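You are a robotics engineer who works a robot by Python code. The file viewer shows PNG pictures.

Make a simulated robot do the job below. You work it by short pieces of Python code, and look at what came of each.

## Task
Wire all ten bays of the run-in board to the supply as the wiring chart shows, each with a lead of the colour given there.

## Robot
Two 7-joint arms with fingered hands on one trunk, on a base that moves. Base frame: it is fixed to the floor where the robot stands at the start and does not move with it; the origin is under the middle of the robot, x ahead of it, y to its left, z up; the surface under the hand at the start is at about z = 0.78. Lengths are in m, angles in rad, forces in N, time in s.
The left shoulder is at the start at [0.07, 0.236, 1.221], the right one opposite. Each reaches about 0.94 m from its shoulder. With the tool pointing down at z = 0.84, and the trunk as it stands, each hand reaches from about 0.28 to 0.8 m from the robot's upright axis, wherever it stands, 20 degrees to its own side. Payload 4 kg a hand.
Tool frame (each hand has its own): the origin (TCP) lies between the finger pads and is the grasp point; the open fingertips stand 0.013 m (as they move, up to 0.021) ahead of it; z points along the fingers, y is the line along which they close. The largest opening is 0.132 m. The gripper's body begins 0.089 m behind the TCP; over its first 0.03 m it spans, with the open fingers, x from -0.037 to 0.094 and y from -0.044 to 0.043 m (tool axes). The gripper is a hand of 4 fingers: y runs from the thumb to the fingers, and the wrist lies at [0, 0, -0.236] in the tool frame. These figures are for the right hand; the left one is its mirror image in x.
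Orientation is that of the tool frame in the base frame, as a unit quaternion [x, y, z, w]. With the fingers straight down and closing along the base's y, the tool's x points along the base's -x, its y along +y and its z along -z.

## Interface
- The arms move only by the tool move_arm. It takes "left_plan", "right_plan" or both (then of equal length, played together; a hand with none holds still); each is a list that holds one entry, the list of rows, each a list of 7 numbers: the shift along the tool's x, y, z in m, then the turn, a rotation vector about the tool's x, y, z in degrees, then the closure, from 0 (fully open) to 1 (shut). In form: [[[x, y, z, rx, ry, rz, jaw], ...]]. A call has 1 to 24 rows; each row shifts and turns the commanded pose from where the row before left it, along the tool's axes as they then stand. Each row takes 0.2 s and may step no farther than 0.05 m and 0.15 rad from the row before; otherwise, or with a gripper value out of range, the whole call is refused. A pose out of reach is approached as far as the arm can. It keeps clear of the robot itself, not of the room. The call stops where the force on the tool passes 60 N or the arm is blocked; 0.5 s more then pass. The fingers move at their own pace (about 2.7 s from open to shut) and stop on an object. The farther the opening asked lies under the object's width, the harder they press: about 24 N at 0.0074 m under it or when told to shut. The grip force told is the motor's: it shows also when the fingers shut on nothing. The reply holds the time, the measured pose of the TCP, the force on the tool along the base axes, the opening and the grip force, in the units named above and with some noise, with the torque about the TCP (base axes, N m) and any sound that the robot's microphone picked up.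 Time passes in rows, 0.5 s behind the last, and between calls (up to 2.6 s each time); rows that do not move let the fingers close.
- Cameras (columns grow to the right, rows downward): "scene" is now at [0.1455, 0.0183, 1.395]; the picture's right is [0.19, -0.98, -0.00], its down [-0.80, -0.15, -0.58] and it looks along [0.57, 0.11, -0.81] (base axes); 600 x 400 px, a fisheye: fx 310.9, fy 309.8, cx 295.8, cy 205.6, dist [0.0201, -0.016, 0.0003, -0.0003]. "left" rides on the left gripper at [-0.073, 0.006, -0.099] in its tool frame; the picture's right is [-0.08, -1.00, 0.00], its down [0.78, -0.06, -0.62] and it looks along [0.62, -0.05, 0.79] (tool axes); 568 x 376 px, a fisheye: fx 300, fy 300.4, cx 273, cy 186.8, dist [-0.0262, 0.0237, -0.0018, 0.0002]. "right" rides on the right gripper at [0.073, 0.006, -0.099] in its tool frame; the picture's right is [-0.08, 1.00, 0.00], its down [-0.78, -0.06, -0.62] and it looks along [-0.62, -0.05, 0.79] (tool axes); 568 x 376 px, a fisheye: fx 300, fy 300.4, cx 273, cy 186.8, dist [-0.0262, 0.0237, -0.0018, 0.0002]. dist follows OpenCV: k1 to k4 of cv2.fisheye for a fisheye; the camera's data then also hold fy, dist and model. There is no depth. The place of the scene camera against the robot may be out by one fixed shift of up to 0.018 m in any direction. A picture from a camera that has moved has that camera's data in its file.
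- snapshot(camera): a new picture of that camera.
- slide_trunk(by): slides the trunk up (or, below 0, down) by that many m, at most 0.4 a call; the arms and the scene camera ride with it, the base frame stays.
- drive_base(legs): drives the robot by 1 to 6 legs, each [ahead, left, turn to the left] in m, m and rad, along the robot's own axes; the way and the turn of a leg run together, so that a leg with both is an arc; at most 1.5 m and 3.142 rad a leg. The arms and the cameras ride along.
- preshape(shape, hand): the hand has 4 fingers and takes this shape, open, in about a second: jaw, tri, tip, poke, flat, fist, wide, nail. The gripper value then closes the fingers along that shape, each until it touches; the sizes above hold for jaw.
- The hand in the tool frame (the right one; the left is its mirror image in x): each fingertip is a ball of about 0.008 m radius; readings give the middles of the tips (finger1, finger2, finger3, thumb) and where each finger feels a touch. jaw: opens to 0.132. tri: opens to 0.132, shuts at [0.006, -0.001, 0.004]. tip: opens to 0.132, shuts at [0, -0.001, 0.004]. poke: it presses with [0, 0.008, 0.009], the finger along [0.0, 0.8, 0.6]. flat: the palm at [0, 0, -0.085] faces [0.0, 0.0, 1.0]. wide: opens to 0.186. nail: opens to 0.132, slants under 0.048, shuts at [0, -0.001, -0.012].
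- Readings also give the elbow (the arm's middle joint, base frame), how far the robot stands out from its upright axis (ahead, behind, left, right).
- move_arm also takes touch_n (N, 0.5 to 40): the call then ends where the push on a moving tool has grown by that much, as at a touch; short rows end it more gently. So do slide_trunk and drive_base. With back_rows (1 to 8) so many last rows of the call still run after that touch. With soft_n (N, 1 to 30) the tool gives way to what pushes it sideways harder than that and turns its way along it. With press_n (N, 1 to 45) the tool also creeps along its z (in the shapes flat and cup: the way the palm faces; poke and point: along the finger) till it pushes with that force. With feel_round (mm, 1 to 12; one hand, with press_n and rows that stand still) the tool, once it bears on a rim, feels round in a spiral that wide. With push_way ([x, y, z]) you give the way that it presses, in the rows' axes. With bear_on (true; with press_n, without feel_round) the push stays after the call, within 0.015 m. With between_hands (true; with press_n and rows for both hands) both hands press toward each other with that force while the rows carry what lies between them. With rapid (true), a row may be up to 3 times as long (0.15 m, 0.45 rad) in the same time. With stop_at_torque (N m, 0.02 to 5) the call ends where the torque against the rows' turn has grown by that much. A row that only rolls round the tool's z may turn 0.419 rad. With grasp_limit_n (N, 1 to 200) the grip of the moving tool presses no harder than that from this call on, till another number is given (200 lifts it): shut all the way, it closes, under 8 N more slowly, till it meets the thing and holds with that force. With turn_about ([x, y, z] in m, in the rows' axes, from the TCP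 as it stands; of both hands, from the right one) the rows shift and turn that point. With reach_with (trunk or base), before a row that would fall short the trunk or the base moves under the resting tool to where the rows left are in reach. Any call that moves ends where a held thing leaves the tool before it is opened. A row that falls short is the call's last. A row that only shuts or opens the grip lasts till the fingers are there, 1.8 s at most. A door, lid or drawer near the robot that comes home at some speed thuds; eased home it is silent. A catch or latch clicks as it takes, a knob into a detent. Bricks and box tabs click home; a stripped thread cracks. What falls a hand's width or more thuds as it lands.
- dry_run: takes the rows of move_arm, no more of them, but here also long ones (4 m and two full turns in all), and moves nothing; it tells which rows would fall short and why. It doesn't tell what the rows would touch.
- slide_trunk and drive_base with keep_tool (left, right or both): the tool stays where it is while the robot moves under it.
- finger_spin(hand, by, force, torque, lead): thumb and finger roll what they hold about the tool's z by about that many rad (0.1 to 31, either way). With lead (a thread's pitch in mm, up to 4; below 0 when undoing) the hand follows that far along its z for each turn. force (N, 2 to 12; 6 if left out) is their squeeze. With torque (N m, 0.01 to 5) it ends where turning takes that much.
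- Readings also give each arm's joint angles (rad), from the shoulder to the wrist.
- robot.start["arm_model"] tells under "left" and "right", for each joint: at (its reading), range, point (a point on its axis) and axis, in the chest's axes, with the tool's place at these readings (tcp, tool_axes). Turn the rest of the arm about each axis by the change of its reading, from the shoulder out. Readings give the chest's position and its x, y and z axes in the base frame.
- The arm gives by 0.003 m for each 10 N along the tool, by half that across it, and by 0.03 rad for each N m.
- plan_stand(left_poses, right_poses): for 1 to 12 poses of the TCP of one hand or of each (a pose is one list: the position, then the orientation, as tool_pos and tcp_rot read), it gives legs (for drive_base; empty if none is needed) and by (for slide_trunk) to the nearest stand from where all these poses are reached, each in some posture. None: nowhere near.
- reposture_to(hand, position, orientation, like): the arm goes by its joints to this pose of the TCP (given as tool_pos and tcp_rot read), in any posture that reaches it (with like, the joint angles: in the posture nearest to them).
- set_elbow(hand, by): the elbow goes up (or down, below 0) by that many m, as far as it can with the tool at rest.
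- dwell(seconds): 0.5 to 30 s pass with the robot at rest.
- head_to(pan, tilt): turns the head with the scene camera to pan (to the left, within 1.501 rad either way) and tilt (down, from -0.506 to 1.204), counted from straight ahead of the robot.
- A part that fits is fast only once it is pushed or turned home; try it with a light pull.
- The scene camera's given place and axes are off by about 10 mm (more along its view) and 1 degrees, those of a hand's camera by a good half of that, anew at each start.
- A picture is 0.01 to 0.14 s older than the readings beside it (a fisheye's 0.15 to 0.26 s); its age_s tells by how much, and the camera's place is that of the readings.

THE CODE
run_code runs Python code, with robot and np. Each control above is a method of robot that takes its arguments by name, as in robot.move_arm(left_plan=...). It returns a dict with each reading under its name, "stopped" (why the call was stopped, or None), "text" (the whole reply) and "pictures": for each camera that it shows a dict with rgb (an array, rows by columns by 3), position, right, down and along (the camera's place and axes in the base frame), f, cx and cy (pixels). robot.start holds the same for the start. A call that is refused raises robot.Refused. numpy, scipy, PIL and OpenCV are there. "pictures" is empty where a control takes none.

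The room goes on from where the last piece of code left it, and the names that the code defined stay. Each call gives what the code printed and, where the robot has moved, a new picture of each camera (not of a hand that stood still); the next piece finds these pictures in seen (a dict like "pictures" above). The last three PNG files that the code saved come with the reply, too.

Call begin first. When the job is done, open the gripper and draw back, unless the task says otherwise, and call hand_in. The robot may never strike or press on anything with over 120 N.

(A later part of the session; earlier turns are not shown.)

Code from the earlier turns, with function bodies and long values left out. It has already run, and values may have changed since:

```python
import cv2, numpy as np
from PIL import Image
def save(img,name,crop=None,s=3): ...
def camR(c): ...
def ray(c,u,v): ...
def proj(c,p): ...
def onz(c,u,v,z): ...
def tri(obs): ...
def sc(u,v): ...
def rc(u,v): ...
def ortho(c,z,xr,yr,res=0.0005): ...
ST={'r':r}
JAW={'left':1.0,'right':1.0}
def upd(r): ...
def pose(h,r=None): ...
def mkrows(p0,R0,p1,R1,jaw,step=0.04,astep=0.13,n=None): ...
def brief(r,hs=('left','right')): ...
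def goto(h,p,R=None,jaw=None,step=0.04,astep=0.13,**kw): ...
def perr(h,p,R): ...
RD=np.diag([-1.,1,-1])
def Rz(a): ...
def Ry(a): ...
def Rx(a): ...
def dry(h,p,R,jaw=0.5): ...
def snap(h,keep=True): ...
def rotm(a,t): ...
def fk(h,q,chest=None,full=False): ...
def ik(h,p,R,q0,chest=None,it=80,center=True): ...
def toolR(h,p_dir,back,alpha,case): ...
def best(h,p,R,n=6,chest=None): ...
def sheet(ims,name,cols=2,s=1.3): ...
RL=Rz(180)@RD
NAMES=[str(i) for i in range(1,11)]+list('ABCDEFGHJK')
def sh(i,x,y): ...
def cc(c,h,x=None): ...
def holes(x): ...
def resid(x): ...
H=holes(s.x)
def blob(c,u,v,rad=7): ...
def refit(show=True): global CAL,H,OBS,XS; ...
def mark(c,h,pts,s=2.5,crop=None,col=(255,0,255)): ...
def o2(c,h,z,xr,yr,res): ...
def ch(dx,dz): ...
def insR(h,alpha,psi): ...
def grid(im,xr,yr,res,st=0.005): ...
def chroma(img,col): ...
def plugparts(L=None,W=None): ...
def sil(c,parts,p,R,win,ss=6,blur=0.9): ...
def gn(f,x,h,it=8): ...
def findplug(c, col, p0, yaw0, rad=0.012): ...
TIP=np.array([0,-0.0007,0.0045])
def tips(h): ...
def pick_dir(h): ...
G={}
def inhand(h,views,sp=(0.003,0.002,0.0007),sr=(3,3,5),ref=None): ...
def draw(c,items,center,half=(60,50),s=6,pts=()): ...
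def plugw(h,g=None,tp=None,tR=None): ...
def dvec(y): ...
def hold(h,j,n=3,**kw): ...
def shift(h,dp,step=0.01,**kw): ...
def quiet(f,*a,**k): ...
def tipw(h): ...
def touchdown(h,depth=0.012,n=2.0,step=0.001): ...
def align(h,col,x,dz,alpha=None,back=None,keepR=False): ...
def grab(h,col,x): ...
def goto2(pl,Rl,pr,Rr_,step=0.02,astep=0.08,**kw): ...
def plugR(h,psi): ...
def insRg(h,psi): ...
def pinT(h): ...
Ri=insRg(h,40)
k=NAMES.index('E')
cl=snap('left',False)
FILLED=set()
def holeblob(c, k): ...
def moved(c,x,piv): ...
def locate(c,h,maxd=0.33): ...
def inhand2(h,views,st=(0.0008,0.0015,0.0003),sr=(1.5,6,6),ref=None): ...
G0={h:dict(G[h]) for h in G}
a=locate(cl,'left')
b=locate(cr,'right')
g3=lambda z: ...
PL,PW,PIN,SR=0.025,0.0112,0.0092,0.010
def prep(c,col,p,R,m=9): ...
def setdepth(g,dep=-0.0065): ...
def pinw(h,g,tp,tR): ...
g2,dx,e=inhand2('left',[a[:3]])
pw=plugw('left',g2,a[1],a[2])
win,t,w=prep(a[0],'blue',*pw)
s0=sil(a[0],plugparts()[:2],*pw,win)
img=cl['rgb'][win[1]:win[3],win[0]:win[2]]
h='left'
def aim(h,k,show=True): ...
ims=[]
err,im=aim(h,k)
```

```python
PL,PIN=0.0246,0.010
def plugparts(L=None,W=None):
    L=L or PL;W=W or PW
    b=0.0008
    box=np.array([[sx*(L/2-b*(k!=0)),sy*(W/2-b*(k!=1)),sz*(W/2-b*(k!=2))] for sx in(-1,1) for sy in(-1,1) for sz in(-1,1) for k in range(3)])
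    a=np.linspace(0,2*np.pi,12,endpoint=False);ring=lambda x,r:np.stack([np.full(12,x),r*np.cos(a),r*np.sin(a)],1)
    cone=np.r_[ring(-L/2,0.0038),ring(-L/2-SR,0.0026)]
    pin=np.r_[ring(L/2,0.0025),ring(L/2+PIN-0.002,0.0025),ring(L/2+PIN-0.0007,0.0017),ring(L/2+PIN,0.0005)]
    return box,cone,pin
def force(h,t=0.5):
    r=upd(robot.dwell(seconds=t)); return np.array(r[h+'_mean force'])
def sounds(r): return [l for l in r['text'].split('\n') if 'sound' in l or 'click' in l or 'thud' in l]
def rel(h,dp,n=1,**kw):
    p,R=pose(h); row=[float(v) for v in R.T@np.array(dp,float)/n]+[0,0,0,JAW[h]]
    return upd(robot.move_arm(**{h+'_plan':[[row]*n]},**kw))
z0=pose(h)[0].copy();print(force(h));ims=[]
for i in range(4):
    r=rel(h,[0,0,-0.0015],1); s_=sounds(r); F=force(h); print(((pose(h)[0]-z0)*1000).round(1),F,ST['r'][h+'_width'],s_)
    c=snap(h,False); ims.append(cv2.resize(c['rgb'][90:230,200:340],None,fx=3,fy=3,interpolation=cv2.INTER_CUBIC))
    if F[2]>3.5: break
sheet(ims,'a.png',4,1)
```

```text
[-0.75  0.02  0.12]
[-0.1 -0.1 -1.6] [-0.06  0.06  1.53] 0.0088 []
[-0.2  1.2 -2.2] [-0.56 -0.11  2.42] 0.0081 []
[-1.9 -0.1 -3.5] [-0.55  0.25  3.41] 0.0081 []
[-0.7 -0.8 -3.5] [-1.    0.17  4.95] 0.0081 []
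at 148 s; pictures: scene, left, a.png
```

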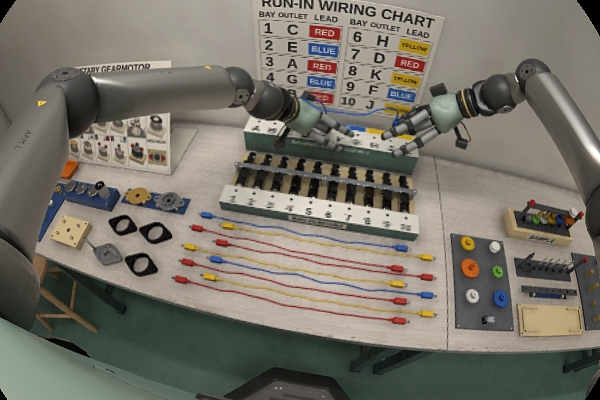

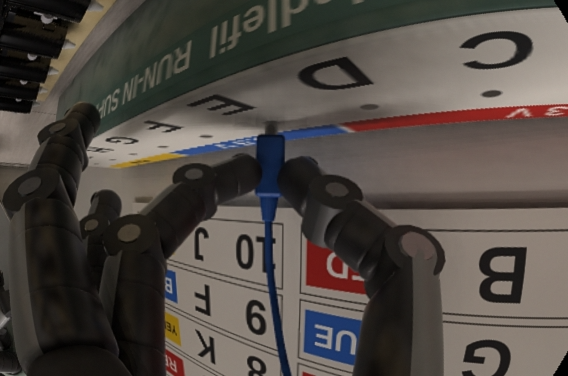

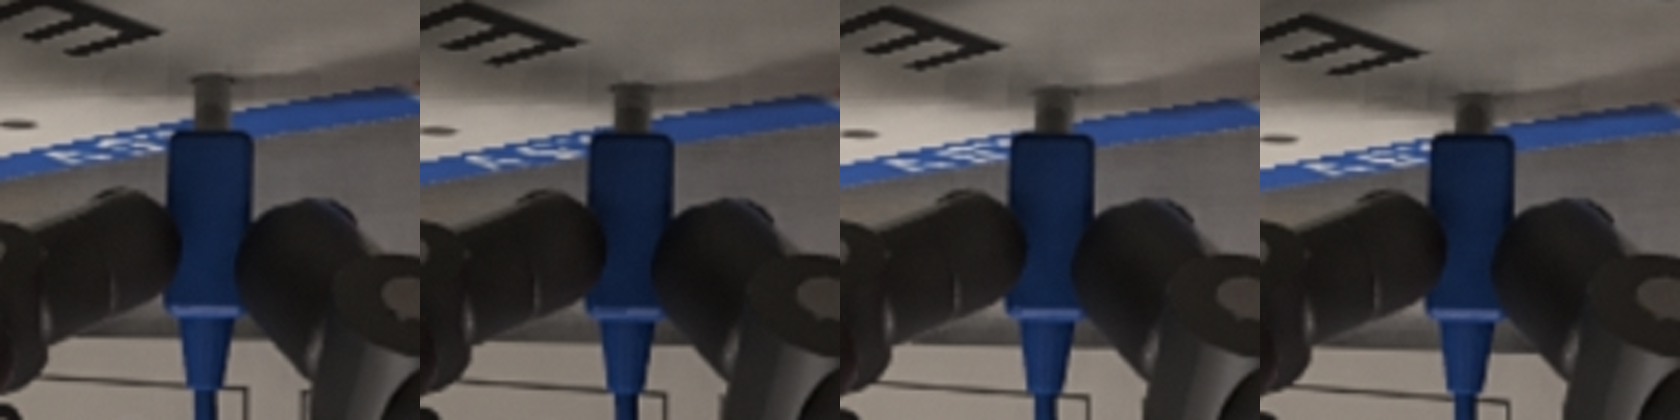

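```python
ims=[]
for i in range(8):
    r=rel(h,[0,0,-0.0015],1); s_=sounds(r); F=force(h); print(((pose(h)[0]-z0)*1000).round(1),F,ST['r'][h+'_width'],ST['r'][h+'_finger_force'],s_+sounds(ST['r']))
    c=snap(h,False); ims.append(cv2.resize(c['rgb'][90:230,200:340],None,fx=3,fy=3,interpolation=cv2.INTER_CUBIC))
    if F[2]>10 or F[2]<1: break
sheet(ims,'a.png',4,1); tips(h)
```

```text
[-1.1  0.1 -4.3] [-1.65 -0.05  6.17] 0.0081 22.0 []
[-1.2 -0.3 -4.6] [-1.73  0.19  7.53] 0.0082 22.1 []
[ 0.6 -0.9 -4.8] [-1.84  0.44  8.5 ] 0.0082 22.1 []
[ 0.4 -0.2 -5.2] [-2.1   0.57 10.96] 0.0083 22.1 []
left w 0.0083 g 21.7 F [-2.08, 0.93, 10.49] p [0.8461 0.0638 0.8769] 
 tips [[-0.0234, 0.0775, 0.0026], [0.0004, 0.0106, 0.0043], [0.0232, 0.0786, 0.0021], [-0.0004, -0.0129, 0.0028]] 
 touch [None, [0.0001, 0.0047, 0.0052], None, [0.0003, -0.0067, 0.0023]]
at 154 s; pictures: scene, a.png
```

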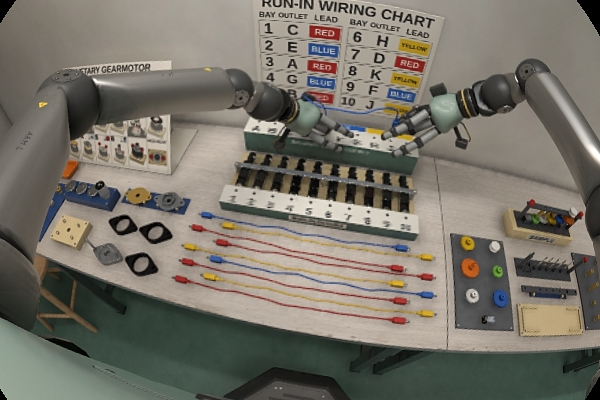

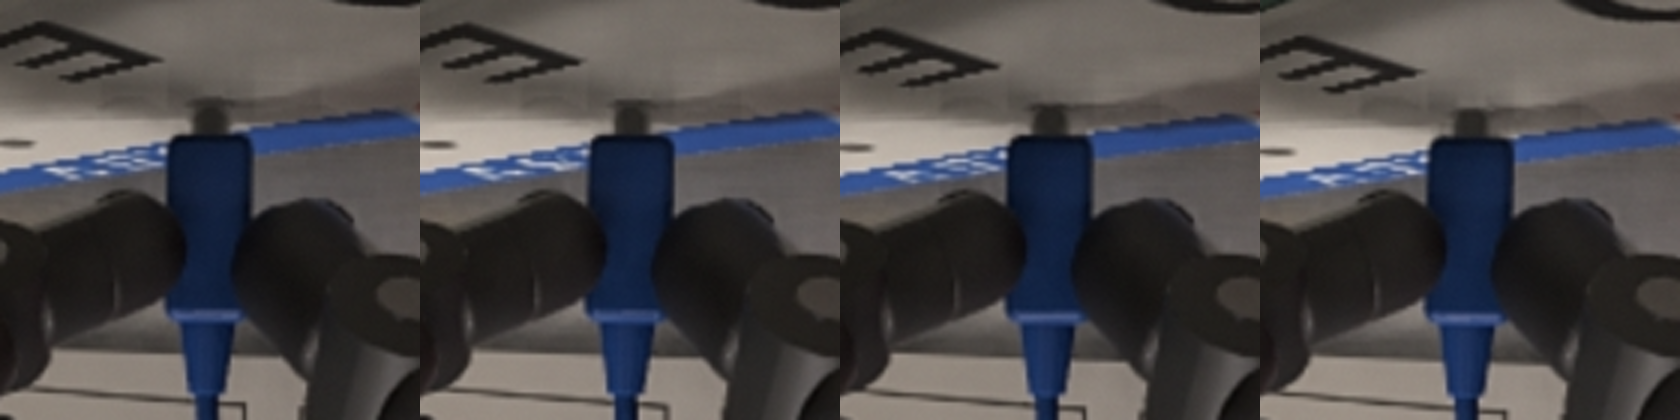

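```python
cr=snap('right',False);b=locate(cr,'right');cl=snap('left',False);a=locate(cl,'left')
print(ST['r']['left_ft_torque'],ST['r']['left_mean force'],b[3:],a[3:],ST['r']['chest position'])
print(perr(h,pose(h)[0],Ri))
seat=(H[k]+[0,0,PL/2],plugR('left',40))
ims=[draw(a[0],[seat],seat[0],(70,60),5,H),draw(b[0],[seat],seat[0],(35,30),10,H)]
sheet(ims,'a.png',2,1)
```

```text
[-0.03, -0.01, 0.01] [-2.51, 0.88, 10.89] (array([ 0.0011, -0.0016, -0.0005, -0.0016, -0.0001,  0.0009]), ['6', 'F', 'G', 'H', 'J']) (array([-0.0002, -0.0008,  0.0002, -0.0008,  0.    ,  0.0017]), ['C', 'D', 'F', 'G']) [0.0747, -0.0006, 1.2223]
(array([0., 0., 0.]), array([ 0.0316, -0.1713, -0.4253]))
at 155 s; pictures: scene, a.png
```

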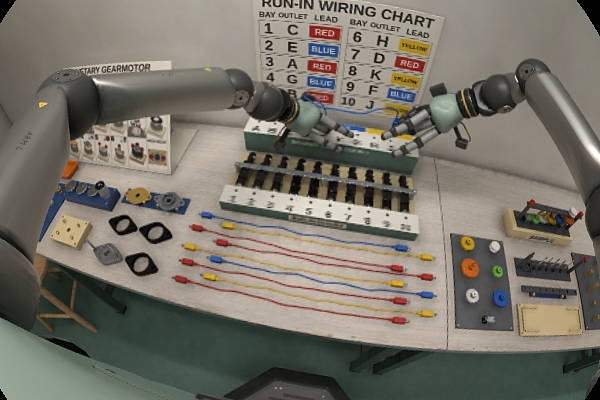

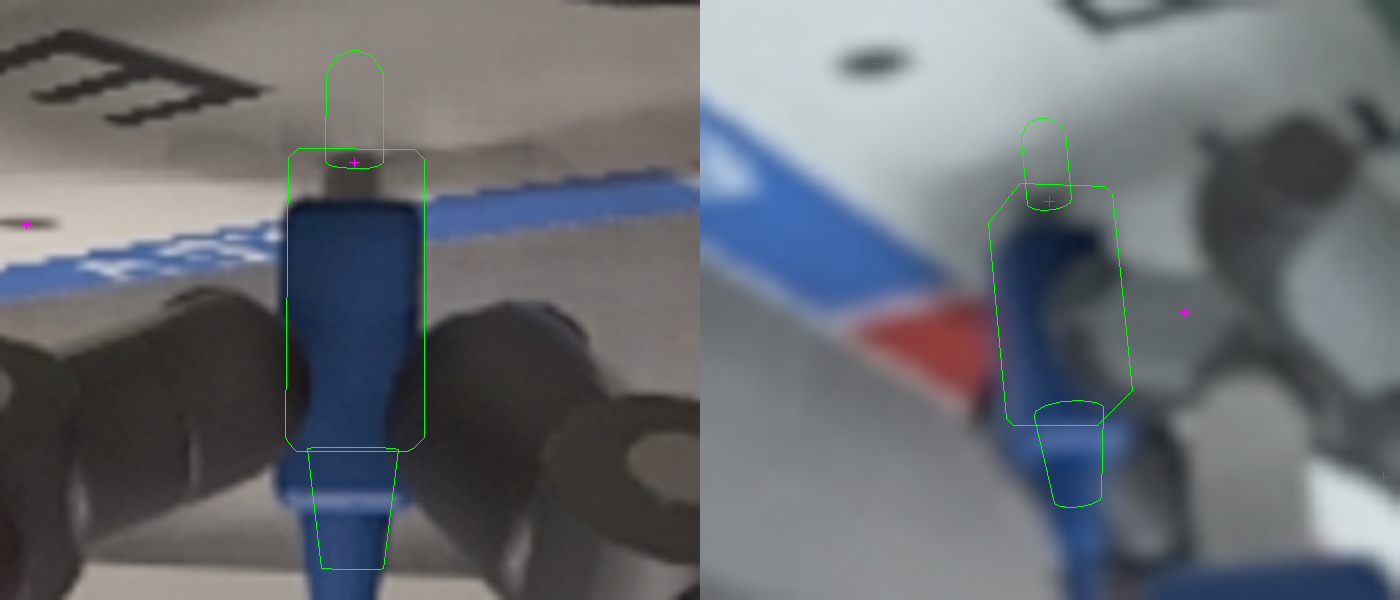

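```python
ims=[]
for i in range(8):
    r=rel(h,[0,0,-0.0015],1); s_=sounds(r); F=force(h); print(((pose(h)[0]-z0)*1000).round(1),F,ST['r'][h+'_width'],ST['r'][h+'_finger_force'],s_+sounds(ST['r']))
    c=snap(h,False); ims.append(cv2.resize(c['rgb'][90:230,200:340],None,fx=3,fy=3,interpolation=cv2.INTER_CUBIC))
    if F[2]>19 or F[2]<1: break
sheet(ims,'a.png',4,1); tips(h)
```

```text
[  0.2  -0.5 -10. ] [-2.57  0.6   8.86] 0.0083 21.8 []
[ -0.1  -0.6 -10.4] [-2.12  1.14  9.  ] 0.0083 21.6 []
[ -0.7  -0.3 -10.7] [-2.45  1.28 10.6 ] 0.0083 21.6 []
[ -0.6  -0.3 -11. ] [-3.21  1.88 13.18] 0.0083 22.3 []
[ -0.5  -0.2 -11.1] [-3.43  2.04 14.24] 0.0084 22.2 []
[ -0.7  -0.3 -10.5] [-3.9   2.25 16.01] 0.0084 21.8 []
[ -0.5  -0.4 -10.8] [-4.72  3.14 18.2 ] 0.0083 22.3 []
[ -0.5  -0.4 -10.8] [-5.66  2.74 19.  ] 0.0083 21.9 []
left w 0.0083 g 22.2 F [-5.56, 2.57, 18.92] p [0.8452 0.0636 0.8713] 
 tips [[-0.0234, 0.0775, 0.0026], [0.0004, 0.0106, 0.0043], [0.0232, 0.0786, 0.0021], [-0.0004, -0.0129, 0.0028]] 
 touch [None, [0.0005, 0.0052, 0.0049], None, [-0.0007, -0.007, 0.0032]]
at 166 s; pictures: scene, left, a.png
```

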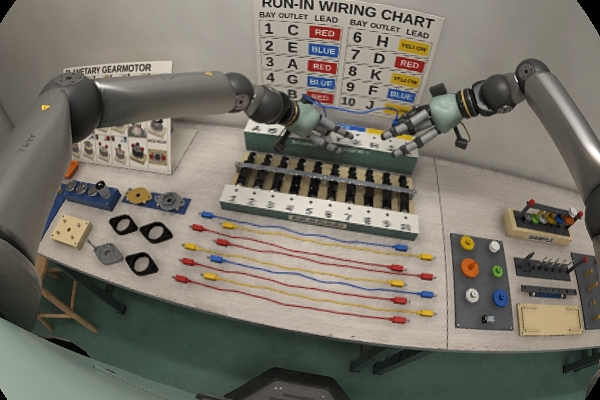

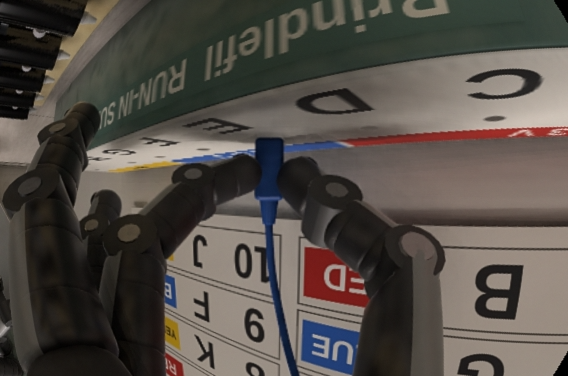

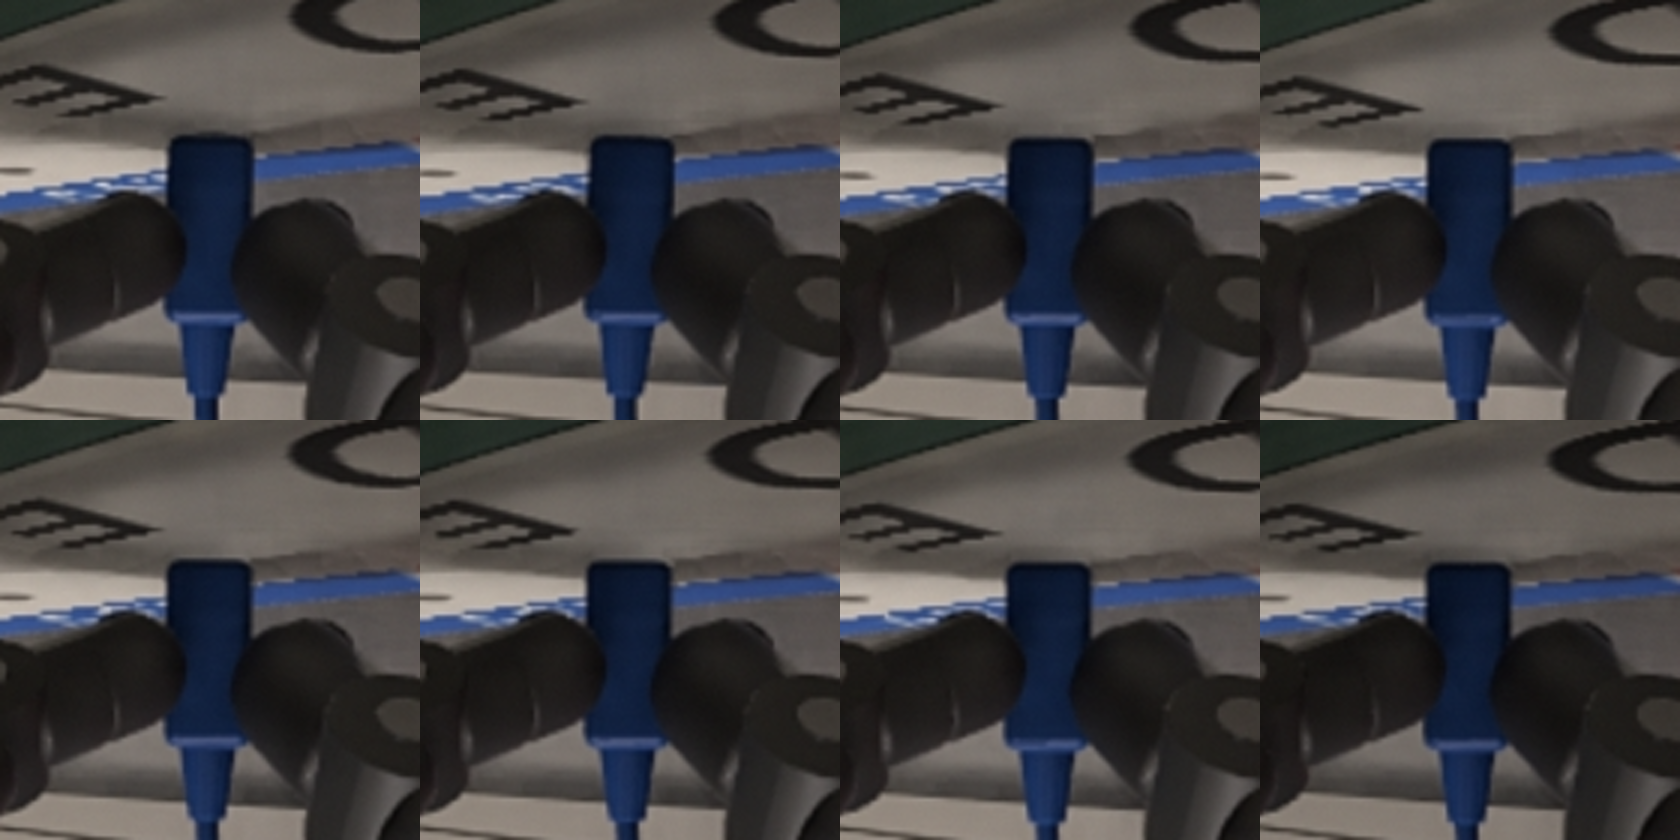

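```python
def unload(h,target=0.0,tol=0.8,log=False):
    for i in range(12):
        F=force(h)
        if log: print(((pose(h)[0]-z0)*1000).round(1),F)
        e=F-[0,0,target]
        if abs(e[2])<tol and np.hypot(e[0],e[1])<1.5: break
        rel(h,np.clip(e*[0.00015,0.00015,0.0006],-0.006,0.006),2)
    return F
F=unload(h,-1.5,0.6,True)
F=unload(h,0.5,1.0,True)
r=hold(h,0.82,4); tips(h)
c=snap(h,False);ims=[c['rgb']]
p,R=pose(h);bk=-R[:,2].copy();bk[2]=0;bk/=np.linalg.norm(bk)
r=shift(h,bk*0.03+[0,0,0.012],step=0.008,touch_n=4); c=snap(h,False); ims.append(c['rgb']);print(ST['r'].get(h+'_touch'))
sheet(ims,'a.png',2,1.4)
s=snap('scene');save(s['rgb'],'b.png',(200,20,480,220),4)
```

```text
[ -0.5  -0.4 -10.9] [-4.93  2.88 19.28]
[ -0.7  -0.3 -10.4] [-3.    2.02 11.98]
[ -0.5   0.1 -10. ] [-0.64  0.46  4.3 ]
[ -1.5  -0.1 -10. ] [ 1.01  1.05 -2.55]
[ -1.5  -0.1 -10. ] [-0.92 -0.26 -0.64]
[-1.5  0.1 -9.9] [-0.28 -1.19 -2.07]
[-1.3  0.2 -9.9] [-0.35 -0.82 -2.41]
[ -1.5  -0.2 -10.2] [-1.06  0.24  1.55]
[ -1.6   0.1 -10.1] [-0.72 -0.74  1.07]
left w 0.0236 g 0.0 F [-0.21, -0.13, 0.49] p [0.8444 0.0643 0.8717] 
 tips [[-0.0231, 0.1016, -0.0115], [0.0, 0.02, 0.005], [0.0228, 0.1019, -0.0119], [-0.0008, -0.0206, 0.0033]] 
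 touch None
None
at 181 s; pictures: scene, left, a.png, b.png
```

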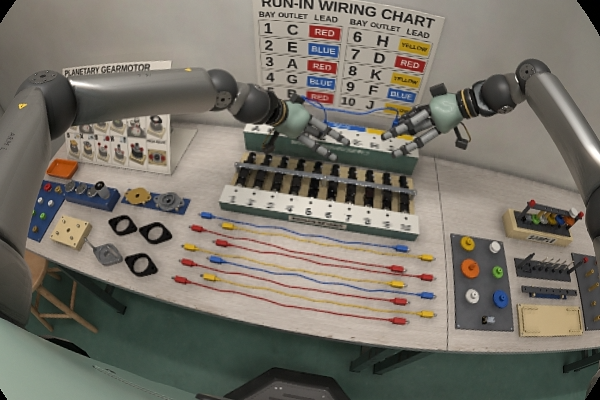

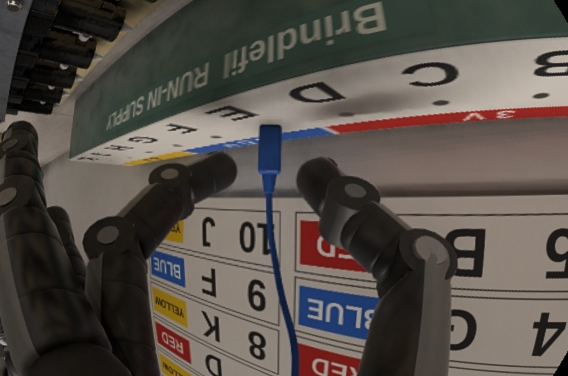

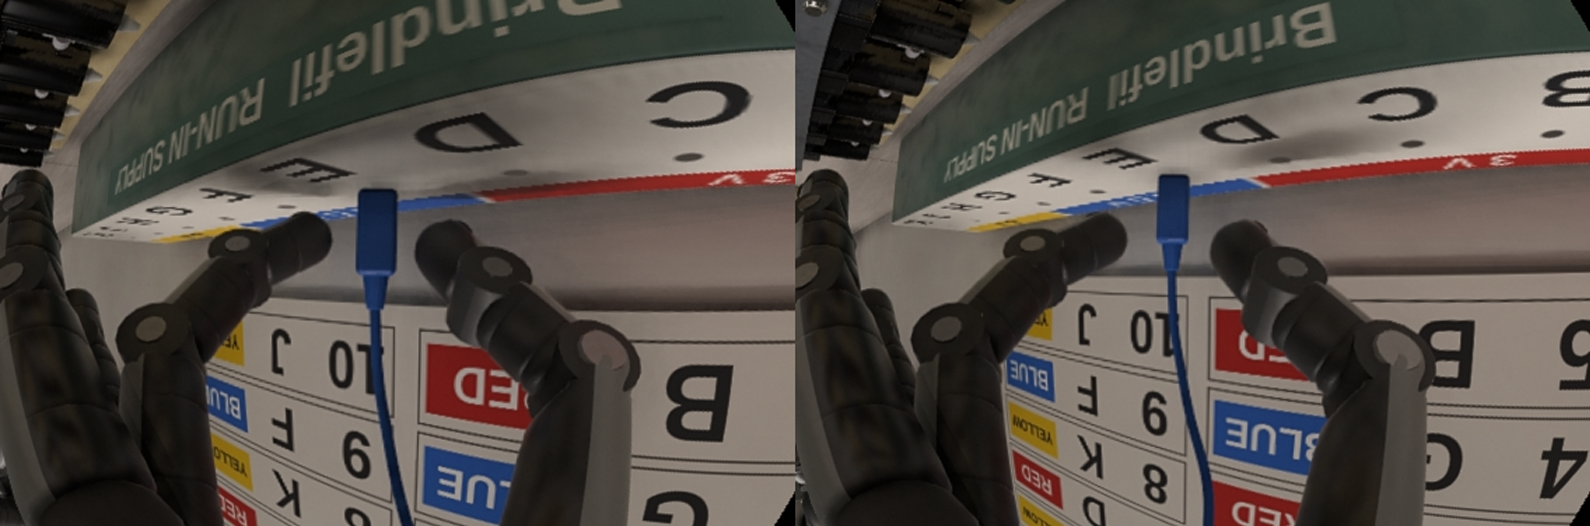

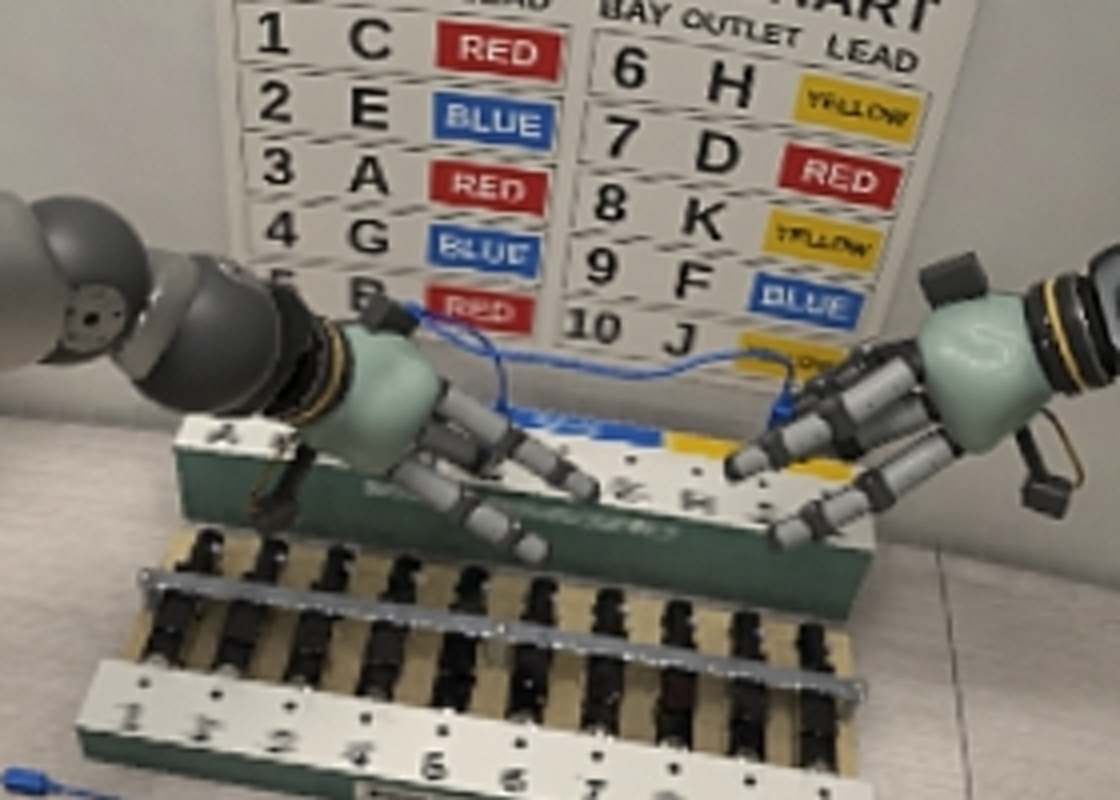

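```python
FILLED.add(NAMES.index('E'))
r=shift('left',bk*0.12+[0,0.02,0.03],step=0.015); print(ST['r']['left_touch'] if 'left_touch' in ST['r'] else None)
r=goto('left',[0.56,0.36,1.02],Rz(-90)@RL,step=0.03,astep=0.12); brief(r)
s1=snap('scene')
h='right';k=1
c=snap(h,False); g2,dx,e=inhand2(h,[(cc(c,h),c['tp'],c['tR'])]); G[h]=g2; print(dx,e)
Ri=insRg(h,60)
r=goto(h,[0.64,0.02,0.97],Ri,step=0.015); s2=snap('scene')
r=goto(h,H[k]+[0,0,0.06]-Ri@pinT(h),Ri,step=0.015)
r=goto(h,H[k]+[0,0,0.014]-Ri@pinT(h),Ri,step=0.01); brief(r)
err,im=aim(h,k); Image.fromarray(im).save('a.png')
sheet([s1['rgb'][20:300,150:500],s2['rgb'][20:300,150:500]],'b.png',2,2)
```

```text
None
left p [0.5616 0.3606 1.0217] F [-0.7, 0.3, -0.1] w 0.0236 g 0.1 q [2.354, 0.956, -2.286, 1.885, -1.405, 0.386, -0.77]
right p [ 0.7828 -0.1081  0.9589] F [-1.3, 0.6, -0.1] w 0.0072 g 11.4 q [1.3, 0.539, -1.079, 0.993, -1.246, 0.29, -0.887]
[ 3.1758  0.6307  1.3736 -0.4986  8.2216  1.327 ] 0.3135967250816926
left p [0.5619 0.3614 1.0206] F [-0.1, -0.2, -0.5] w 0.0236 g 0.1 q [2.349, 0.956, -2.286, 1.885, -1.4, 0.38, -0.768]
right p [0.6363 0.187  0.86  ] F [-0.6, -0.1, 0.3] w 0.0072 g 11.0 q [1.054, 0.161, -1.25, 1.487, -0.951, -0.517, -0.136]
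pin-hole [ 2.07  1.32 14.67] axis [-0.024 -0.038 -0.999] dx [ 4.6 -1.1  0.2  1.5  5.4  1. ] fit 0.19 corr [ 1.7 -0.3  1.3] 123
at 196 s; pictures: scene, right, left, a.png, b.png
```

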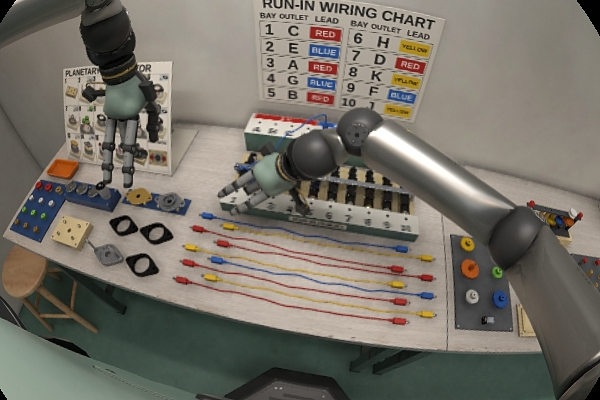

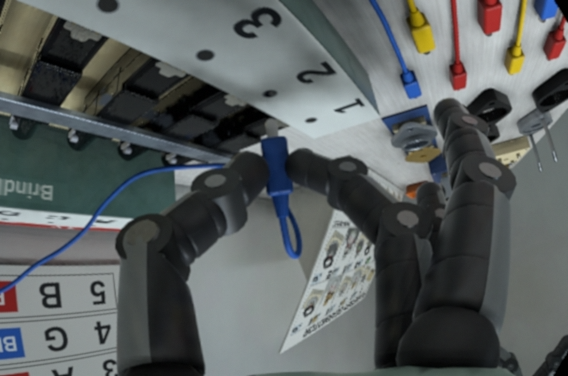

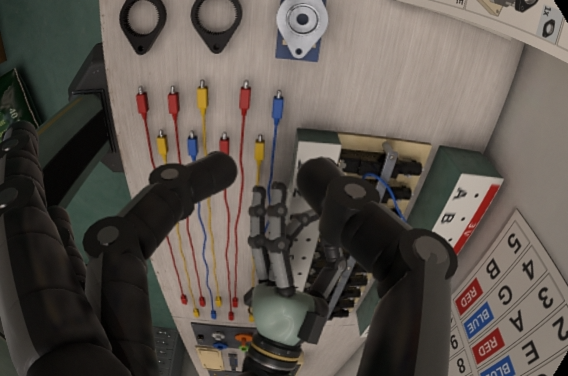

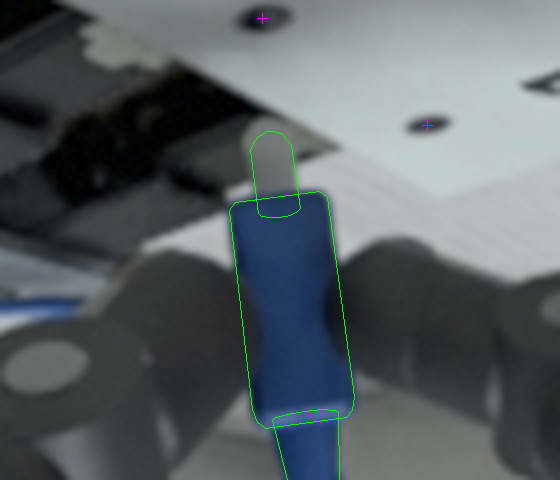

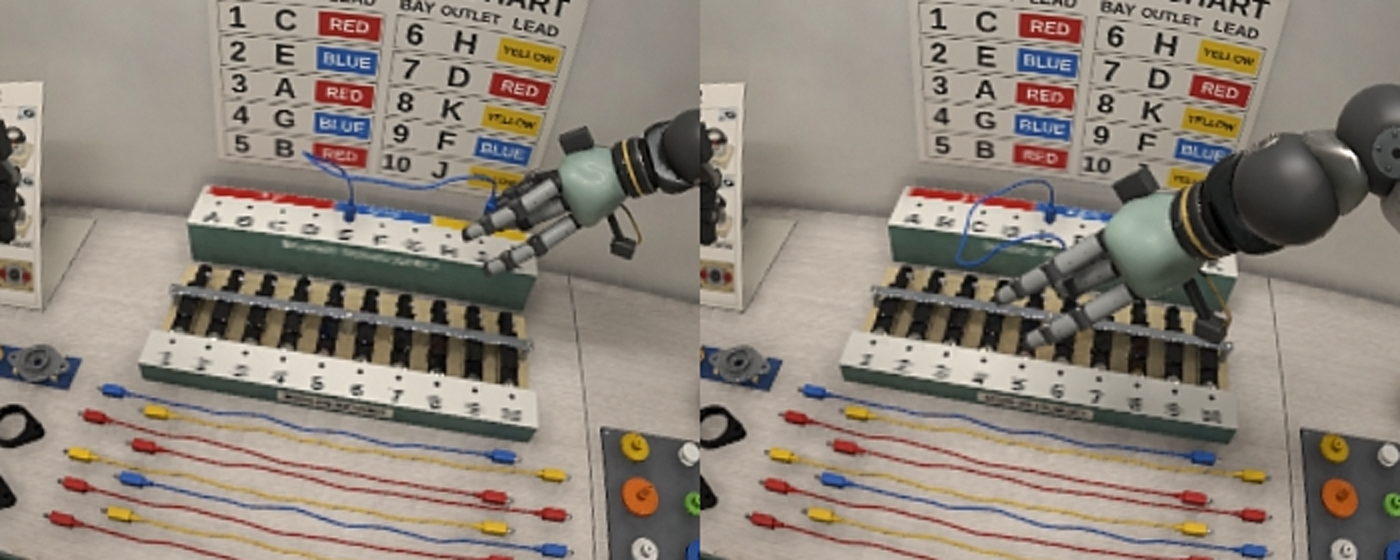

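```python
Ro=insR('left',40,80); print(dry('left',[0.60,0.31,0.90],Ro)['text'])
r=goto('left',[0.60,0.31,0.90],Ro,jaw=0.3,step=0.02,astep=0.1); brief(r)
cl=snap('left',False);b=locate(cl,'left');cr=snap('right',False);a=locate(cr,'right');print(a[3:],b[3:])
h='right'
for views in ([a[:3]],[a[:3],(b[0],a[1],a[2])]):
    g2,dx,e=inhand2(h,views,st=(0.003,0.0015,0.0003));pw=plugw(h,g2,a[1],a[2]);print(dx,e,'pin-hole',(pinw(h,g2,a[1],a[2])-H[k])*1000,pw[1][:,0],g2['R'].T@(g2['p']-TIP))
    if len(views)==1: ims=[draw(a[0],[pw],pw[0],(70,60),5,H),draw(b[0],[pw],pw[0]-[0,0,0.005],(35,30),10,H)]
sheet(ims,'a.png',2,1)
```

```text
every row is in reach
left fingertips at the last pose, as now bent (base frame): [[0.494, 0.316, 0.894], [0.58, 0.302, 0.896], [0.5, 0.281, 0.923], [0.62, 0.31, 0.898]]
left p [0.5988 0.3087 0.9009] F [-0.4, -0.4, 0.1] w 0.0915 g 0.1 q [1.813, 1.234, -2.114, 1.7, -0.778, 0.581, -0.792]
right p [0.6362 0.1867 0.8602] F [-0.6, -0.2, 0.8] w 0.0072 g 10.8 q [1.07, 0.166, -1.265, 1.492, -0.946, -0.506, -0.12]
(array([ 0.002 , -0.0005,  0.0011,  0.0001, -0.0007, -0.0002]), ['1', '2', '3']) (array([ 0.0016,  0.0012, -0.0015,  0.0023, -0.0006,  0.0016]), ['1'])
[ 4.8203 -1.1337  0.054   1.0031  6.6713  1.1987] 0.17662830403685867 pin-hole [ 2.6075  1.691  14.4115] [-0.0125 -0.0217 -0.9997] [ 0.0049 -0.0018 -0.0059]
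[ 4.1547 -1.218   0.9353  2.3012  2.6798  1.1784] 0.18360423477265228 pin-hole [ 1.4585 -0.3742 14.8357] [-0.0485 -0.0815 -0.9955] [ 0.0042 -0.0018 -0.0053]
at 199 s; pictures: scene, left, a.png
```

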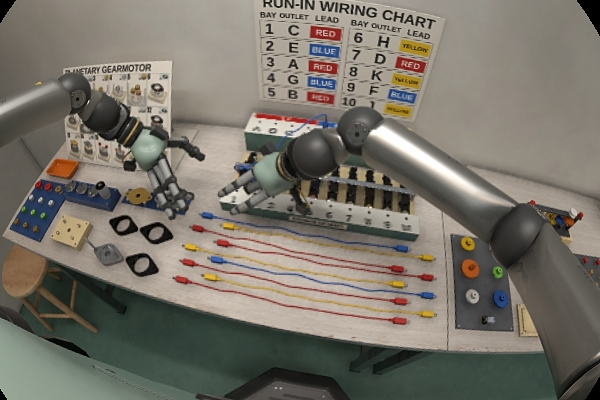

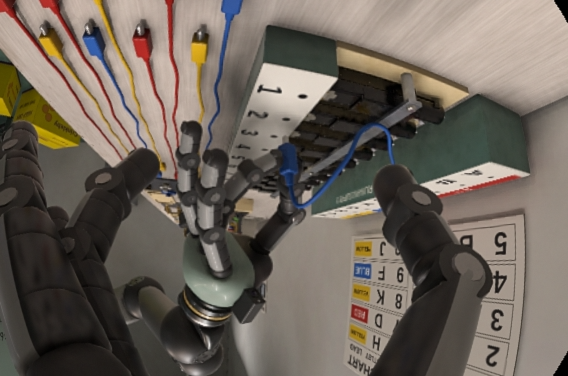

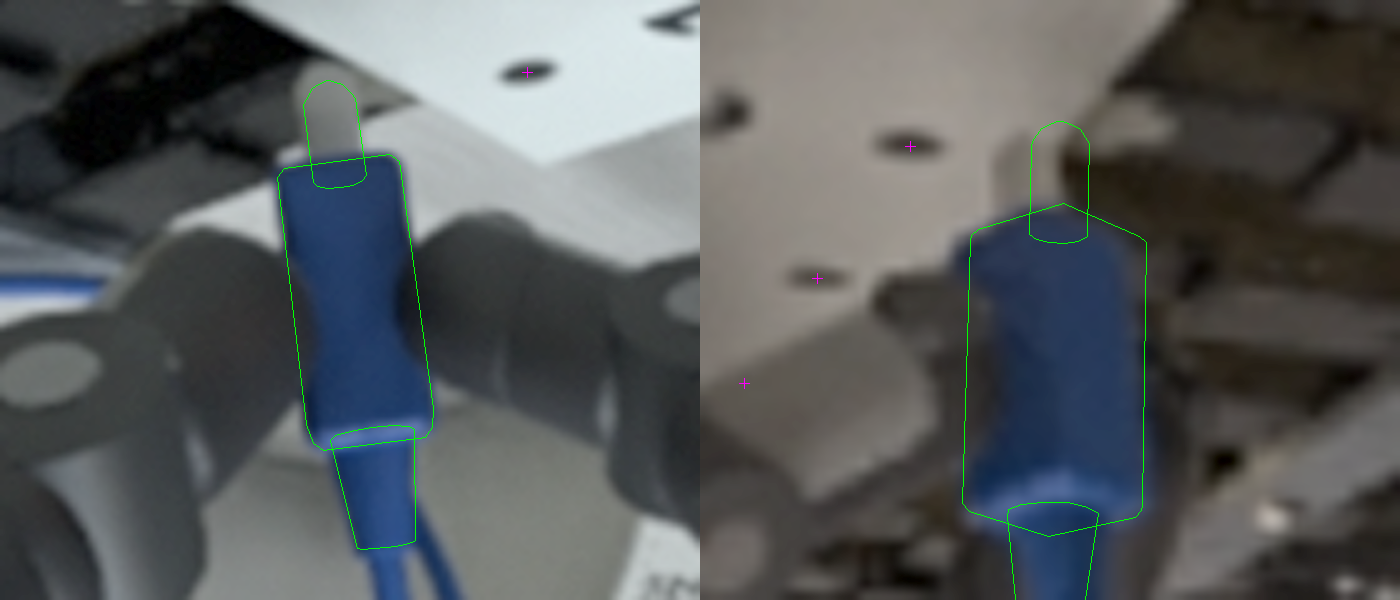

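```python
def aim2(h,k,o=None,sr=(1.5,1.0,6),show=True):
    c=snap(h,False);a=locate(c,h);views=[a[:3]]
    if o:
        co=robot.snapshot(camera=o)['pictures'][o];co['tp'],co['tR']=pose(o);b=locate(co,o);views.append((b[0],a[1],a[2]));sr=(1.5,8,6)
    g2,dx,e=inhand2(h,views,st=(0.003,0.0015,0.0002),sr=sr);G[h]=g2
    err=pinw(h,g2,a[1],a[2])-H[k];pw=plugw(h,g2,a[1],a[2])
    if show: print('pin-hole',(err*1000).round(2),'axis',pw[1][:,0].round(3),'dx',dx.round(1),'fit',round(e,2),'corr',(a[3][:3]*1000).round(1),''.join(a[4]))
    im=draw(a[0],[pw],pw[0]+pw[1][:,0]*0.008,(60,60),4,H)
    if o: im=np.hstack([im,draw(b[0],[pw],pw[0]+pw[1][:,0]*0.008,(30,30),8,H)])
    return err,im
G[h]=g2;G0[h]=dict(g2);Ri=insRg(h,60)
r=goto(h,H[k]+[0,0,0.008]-Ri@pinT(h)-a[3][:3],Ri,step=0.004)
err,im=aim2(h,k,'left');ims=[im]
r=rel(h,[-err[0],-err[1],0.003-err[2]],2)
err,im=aim2(h,k,'left');ims.append(im)
sheet(ims,'a.png',1,1)
```

```text
pin-hole [-0.35 -1.35  7.85] axis [-0.004 -0.002 -1.   ] dx [-1.8 -1.3 -3.   1.7 -0.2  0. ] fit 0.3 corr [ 2.2 -2.7 -0.1] 1234
pin-hole [0.35 1.05 2.9 ] axis [-0.005  0.005 -1.   ] dx [-0.9 -0.7 -1.4 -0.   0.1 -0.2] fit 0.22 corr [ 1.7 -1.7  0.6] 1234
at 202 s; pictures: scene, right, a.png
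```

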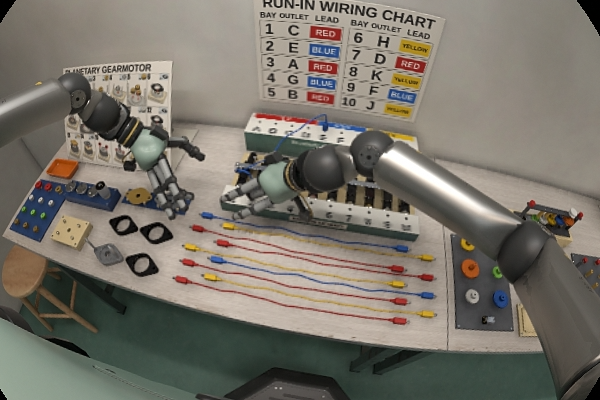

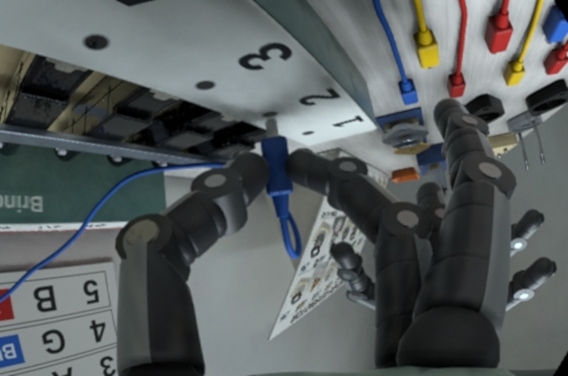

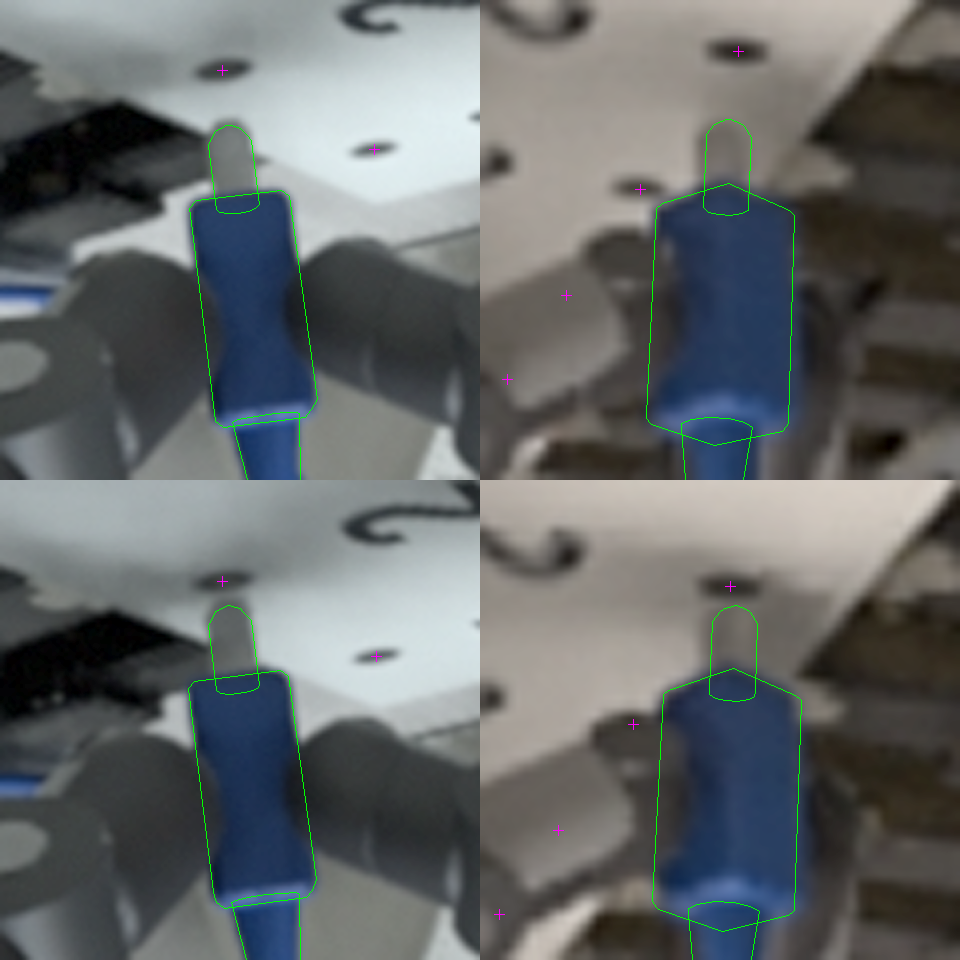

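```python
def crop(c,s=2.5): return cv2.resize(c['rgb'][90:230,200:340],None,fx=s,fy=s,interpolation=cv2.INTER_CUBIC)
def push(h,gap,fmax=17,log=True):
    """gap: height of the pin tip over the panel now"""
    p0=pose(h)[0].copy();L=[];ims=[];F0=force(h);st='?'
    if gap>0.0015: rel(h,[0,0,-(gap-0.0005)],2)
    for i in range(26):
        r=rel(h,[0,0,-0.0016],1);F=force(h)-F0;d=(p0[2]-pose(h)[0][2]-gap)*1000;L.append((round(d,1),round(F[2],1)))
        if F[2]>3.8 and not ims: ims.append(crop(snap(h,False)))
        if F[2]>4.2 and d<1.3 or F[2]>7 and d<2.2: st='miss';break
        if np.hypot(F[0],F[1])>9: st='side';break
        if F[2]>14 and d>8.5: st='seated';break
        if F[2]>fmax: st='stuck';break
        if d>13.5: st='overrun';break
    ims.append(crop(snap(h,False)))
    if log: print(st,[(float(a),float(b)) for a,b in L],'F',F.round(1),'w',ST['r'][h+'_width'],ST['r'].get(h+'_touch'))
    return st,ims
r=rel(h,[-err[0]*0.6,-err[1]*0.6,0],1)
st,ims=push(h,err[2]); sheet(ims,'a.png',2,1)
```

```text
seated [(0.8, 0.9), (2.6, 2.2), (3.6, 3.1), (5.2, 5.1), (6.6, 6.5), (6.0, 7.6), (7.6, 9.4), (7.2, 10.6), (11.0, 9.9), (10.9, 9.4), (11.2, 10.4), (12.2, 12.9), (12.4, 14.8)] F [-2.3 -3.2 14.8] w 0.0072 [None, [0.0003, 0.0062, 0.0029], None, [-0.0001, -0.0062, 0.0036]]
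at 217 s; pictures: scene, right, a.png
```

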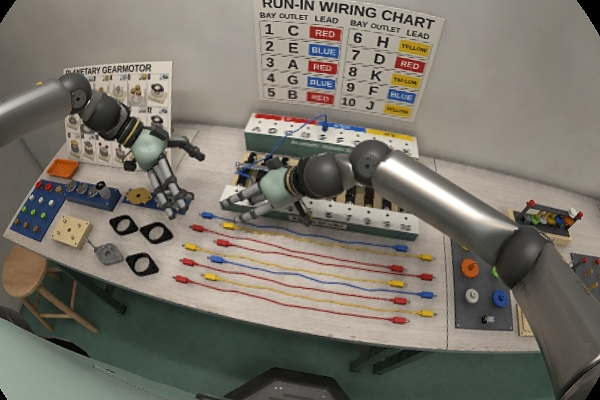

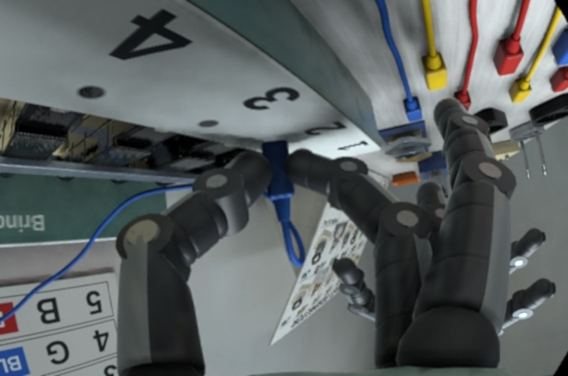

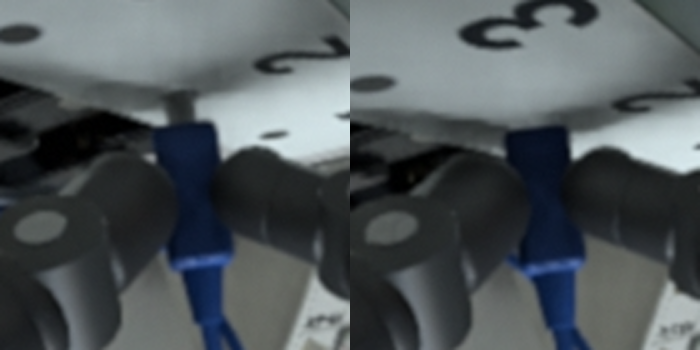

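```python
def backdir(h):
    bk=-pose(h)[1][:,2].copy();bk[2]=0;return bk/np.linalg.norm(bk)
def release(h,k,up=0.012):
    z1=pose(h)[0][2]
    F=force(h)
    for i in range(14):
        if F[2]<-0.9: break
        rel(h,[np.clip(F[0]*0.00015,-.001,.001),np.clip(F[1]*0.00015,-.001,.001),np.clip((F[2]+1.5)*0.00055,0.0006,0.006)],2);F=force(h)
    print('pull test F',F.round(1),'rise mm',round((pose(h)[0][2]-z1)*1000,1))
    rel(h,[0,0,np.clip((F[2]-1.0)*0.0005,-0.003,0)],1)
    r=hold(h,0.83,4); FILLED.add(k)
    r=shift(h,backdir(h)*0.03+[0,0,up],step=0.008,touch_n=4)
    c=snap(h,False);a=locate(c,h)
    return draw(a[0],[],H[k]+[0,0,0.015],(60,50),4,[H[k],H[k]+[0,0,PL]])
im=release(h,k)
r=shift(h,backdir(h)*0.06+[0,0,0.08],step=0.015); print(ST['r'].get(h+'_touch'))
cl=snap('left',False)
r=goto2([0.56,0.36,1.02],Rz(-90)@RL,[0.52,-0.25,1.02],Rz(90)@RD,step=0.03,astep=0.12); brief(r)
Image.fromarray(im).save('a.png'); save(cl['rgb'],'b.png',(150,0,568,260),3)
```

```text
pull test F [-1.2  1.2 -1.9] rise mm 1.6
None
left p [0.5587 0.3598 1.0192] F [-1.5, 0.6, 0.2] w 0.0915 g 0.0 q [2.332, 0.979, -2.251, 1.899, -1.419, 0.361, -0.761]
right p [ 0.5214 -0.2513  1.0187] F [0.7, 0.2, 0.6] w 0.0231 g 0.1 q [2.318, 0.833, -2.157, 2.133, -1.311, 0.401, -0.365]
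at 232 s; pictures: scene, right, left, a.png, b.png
```

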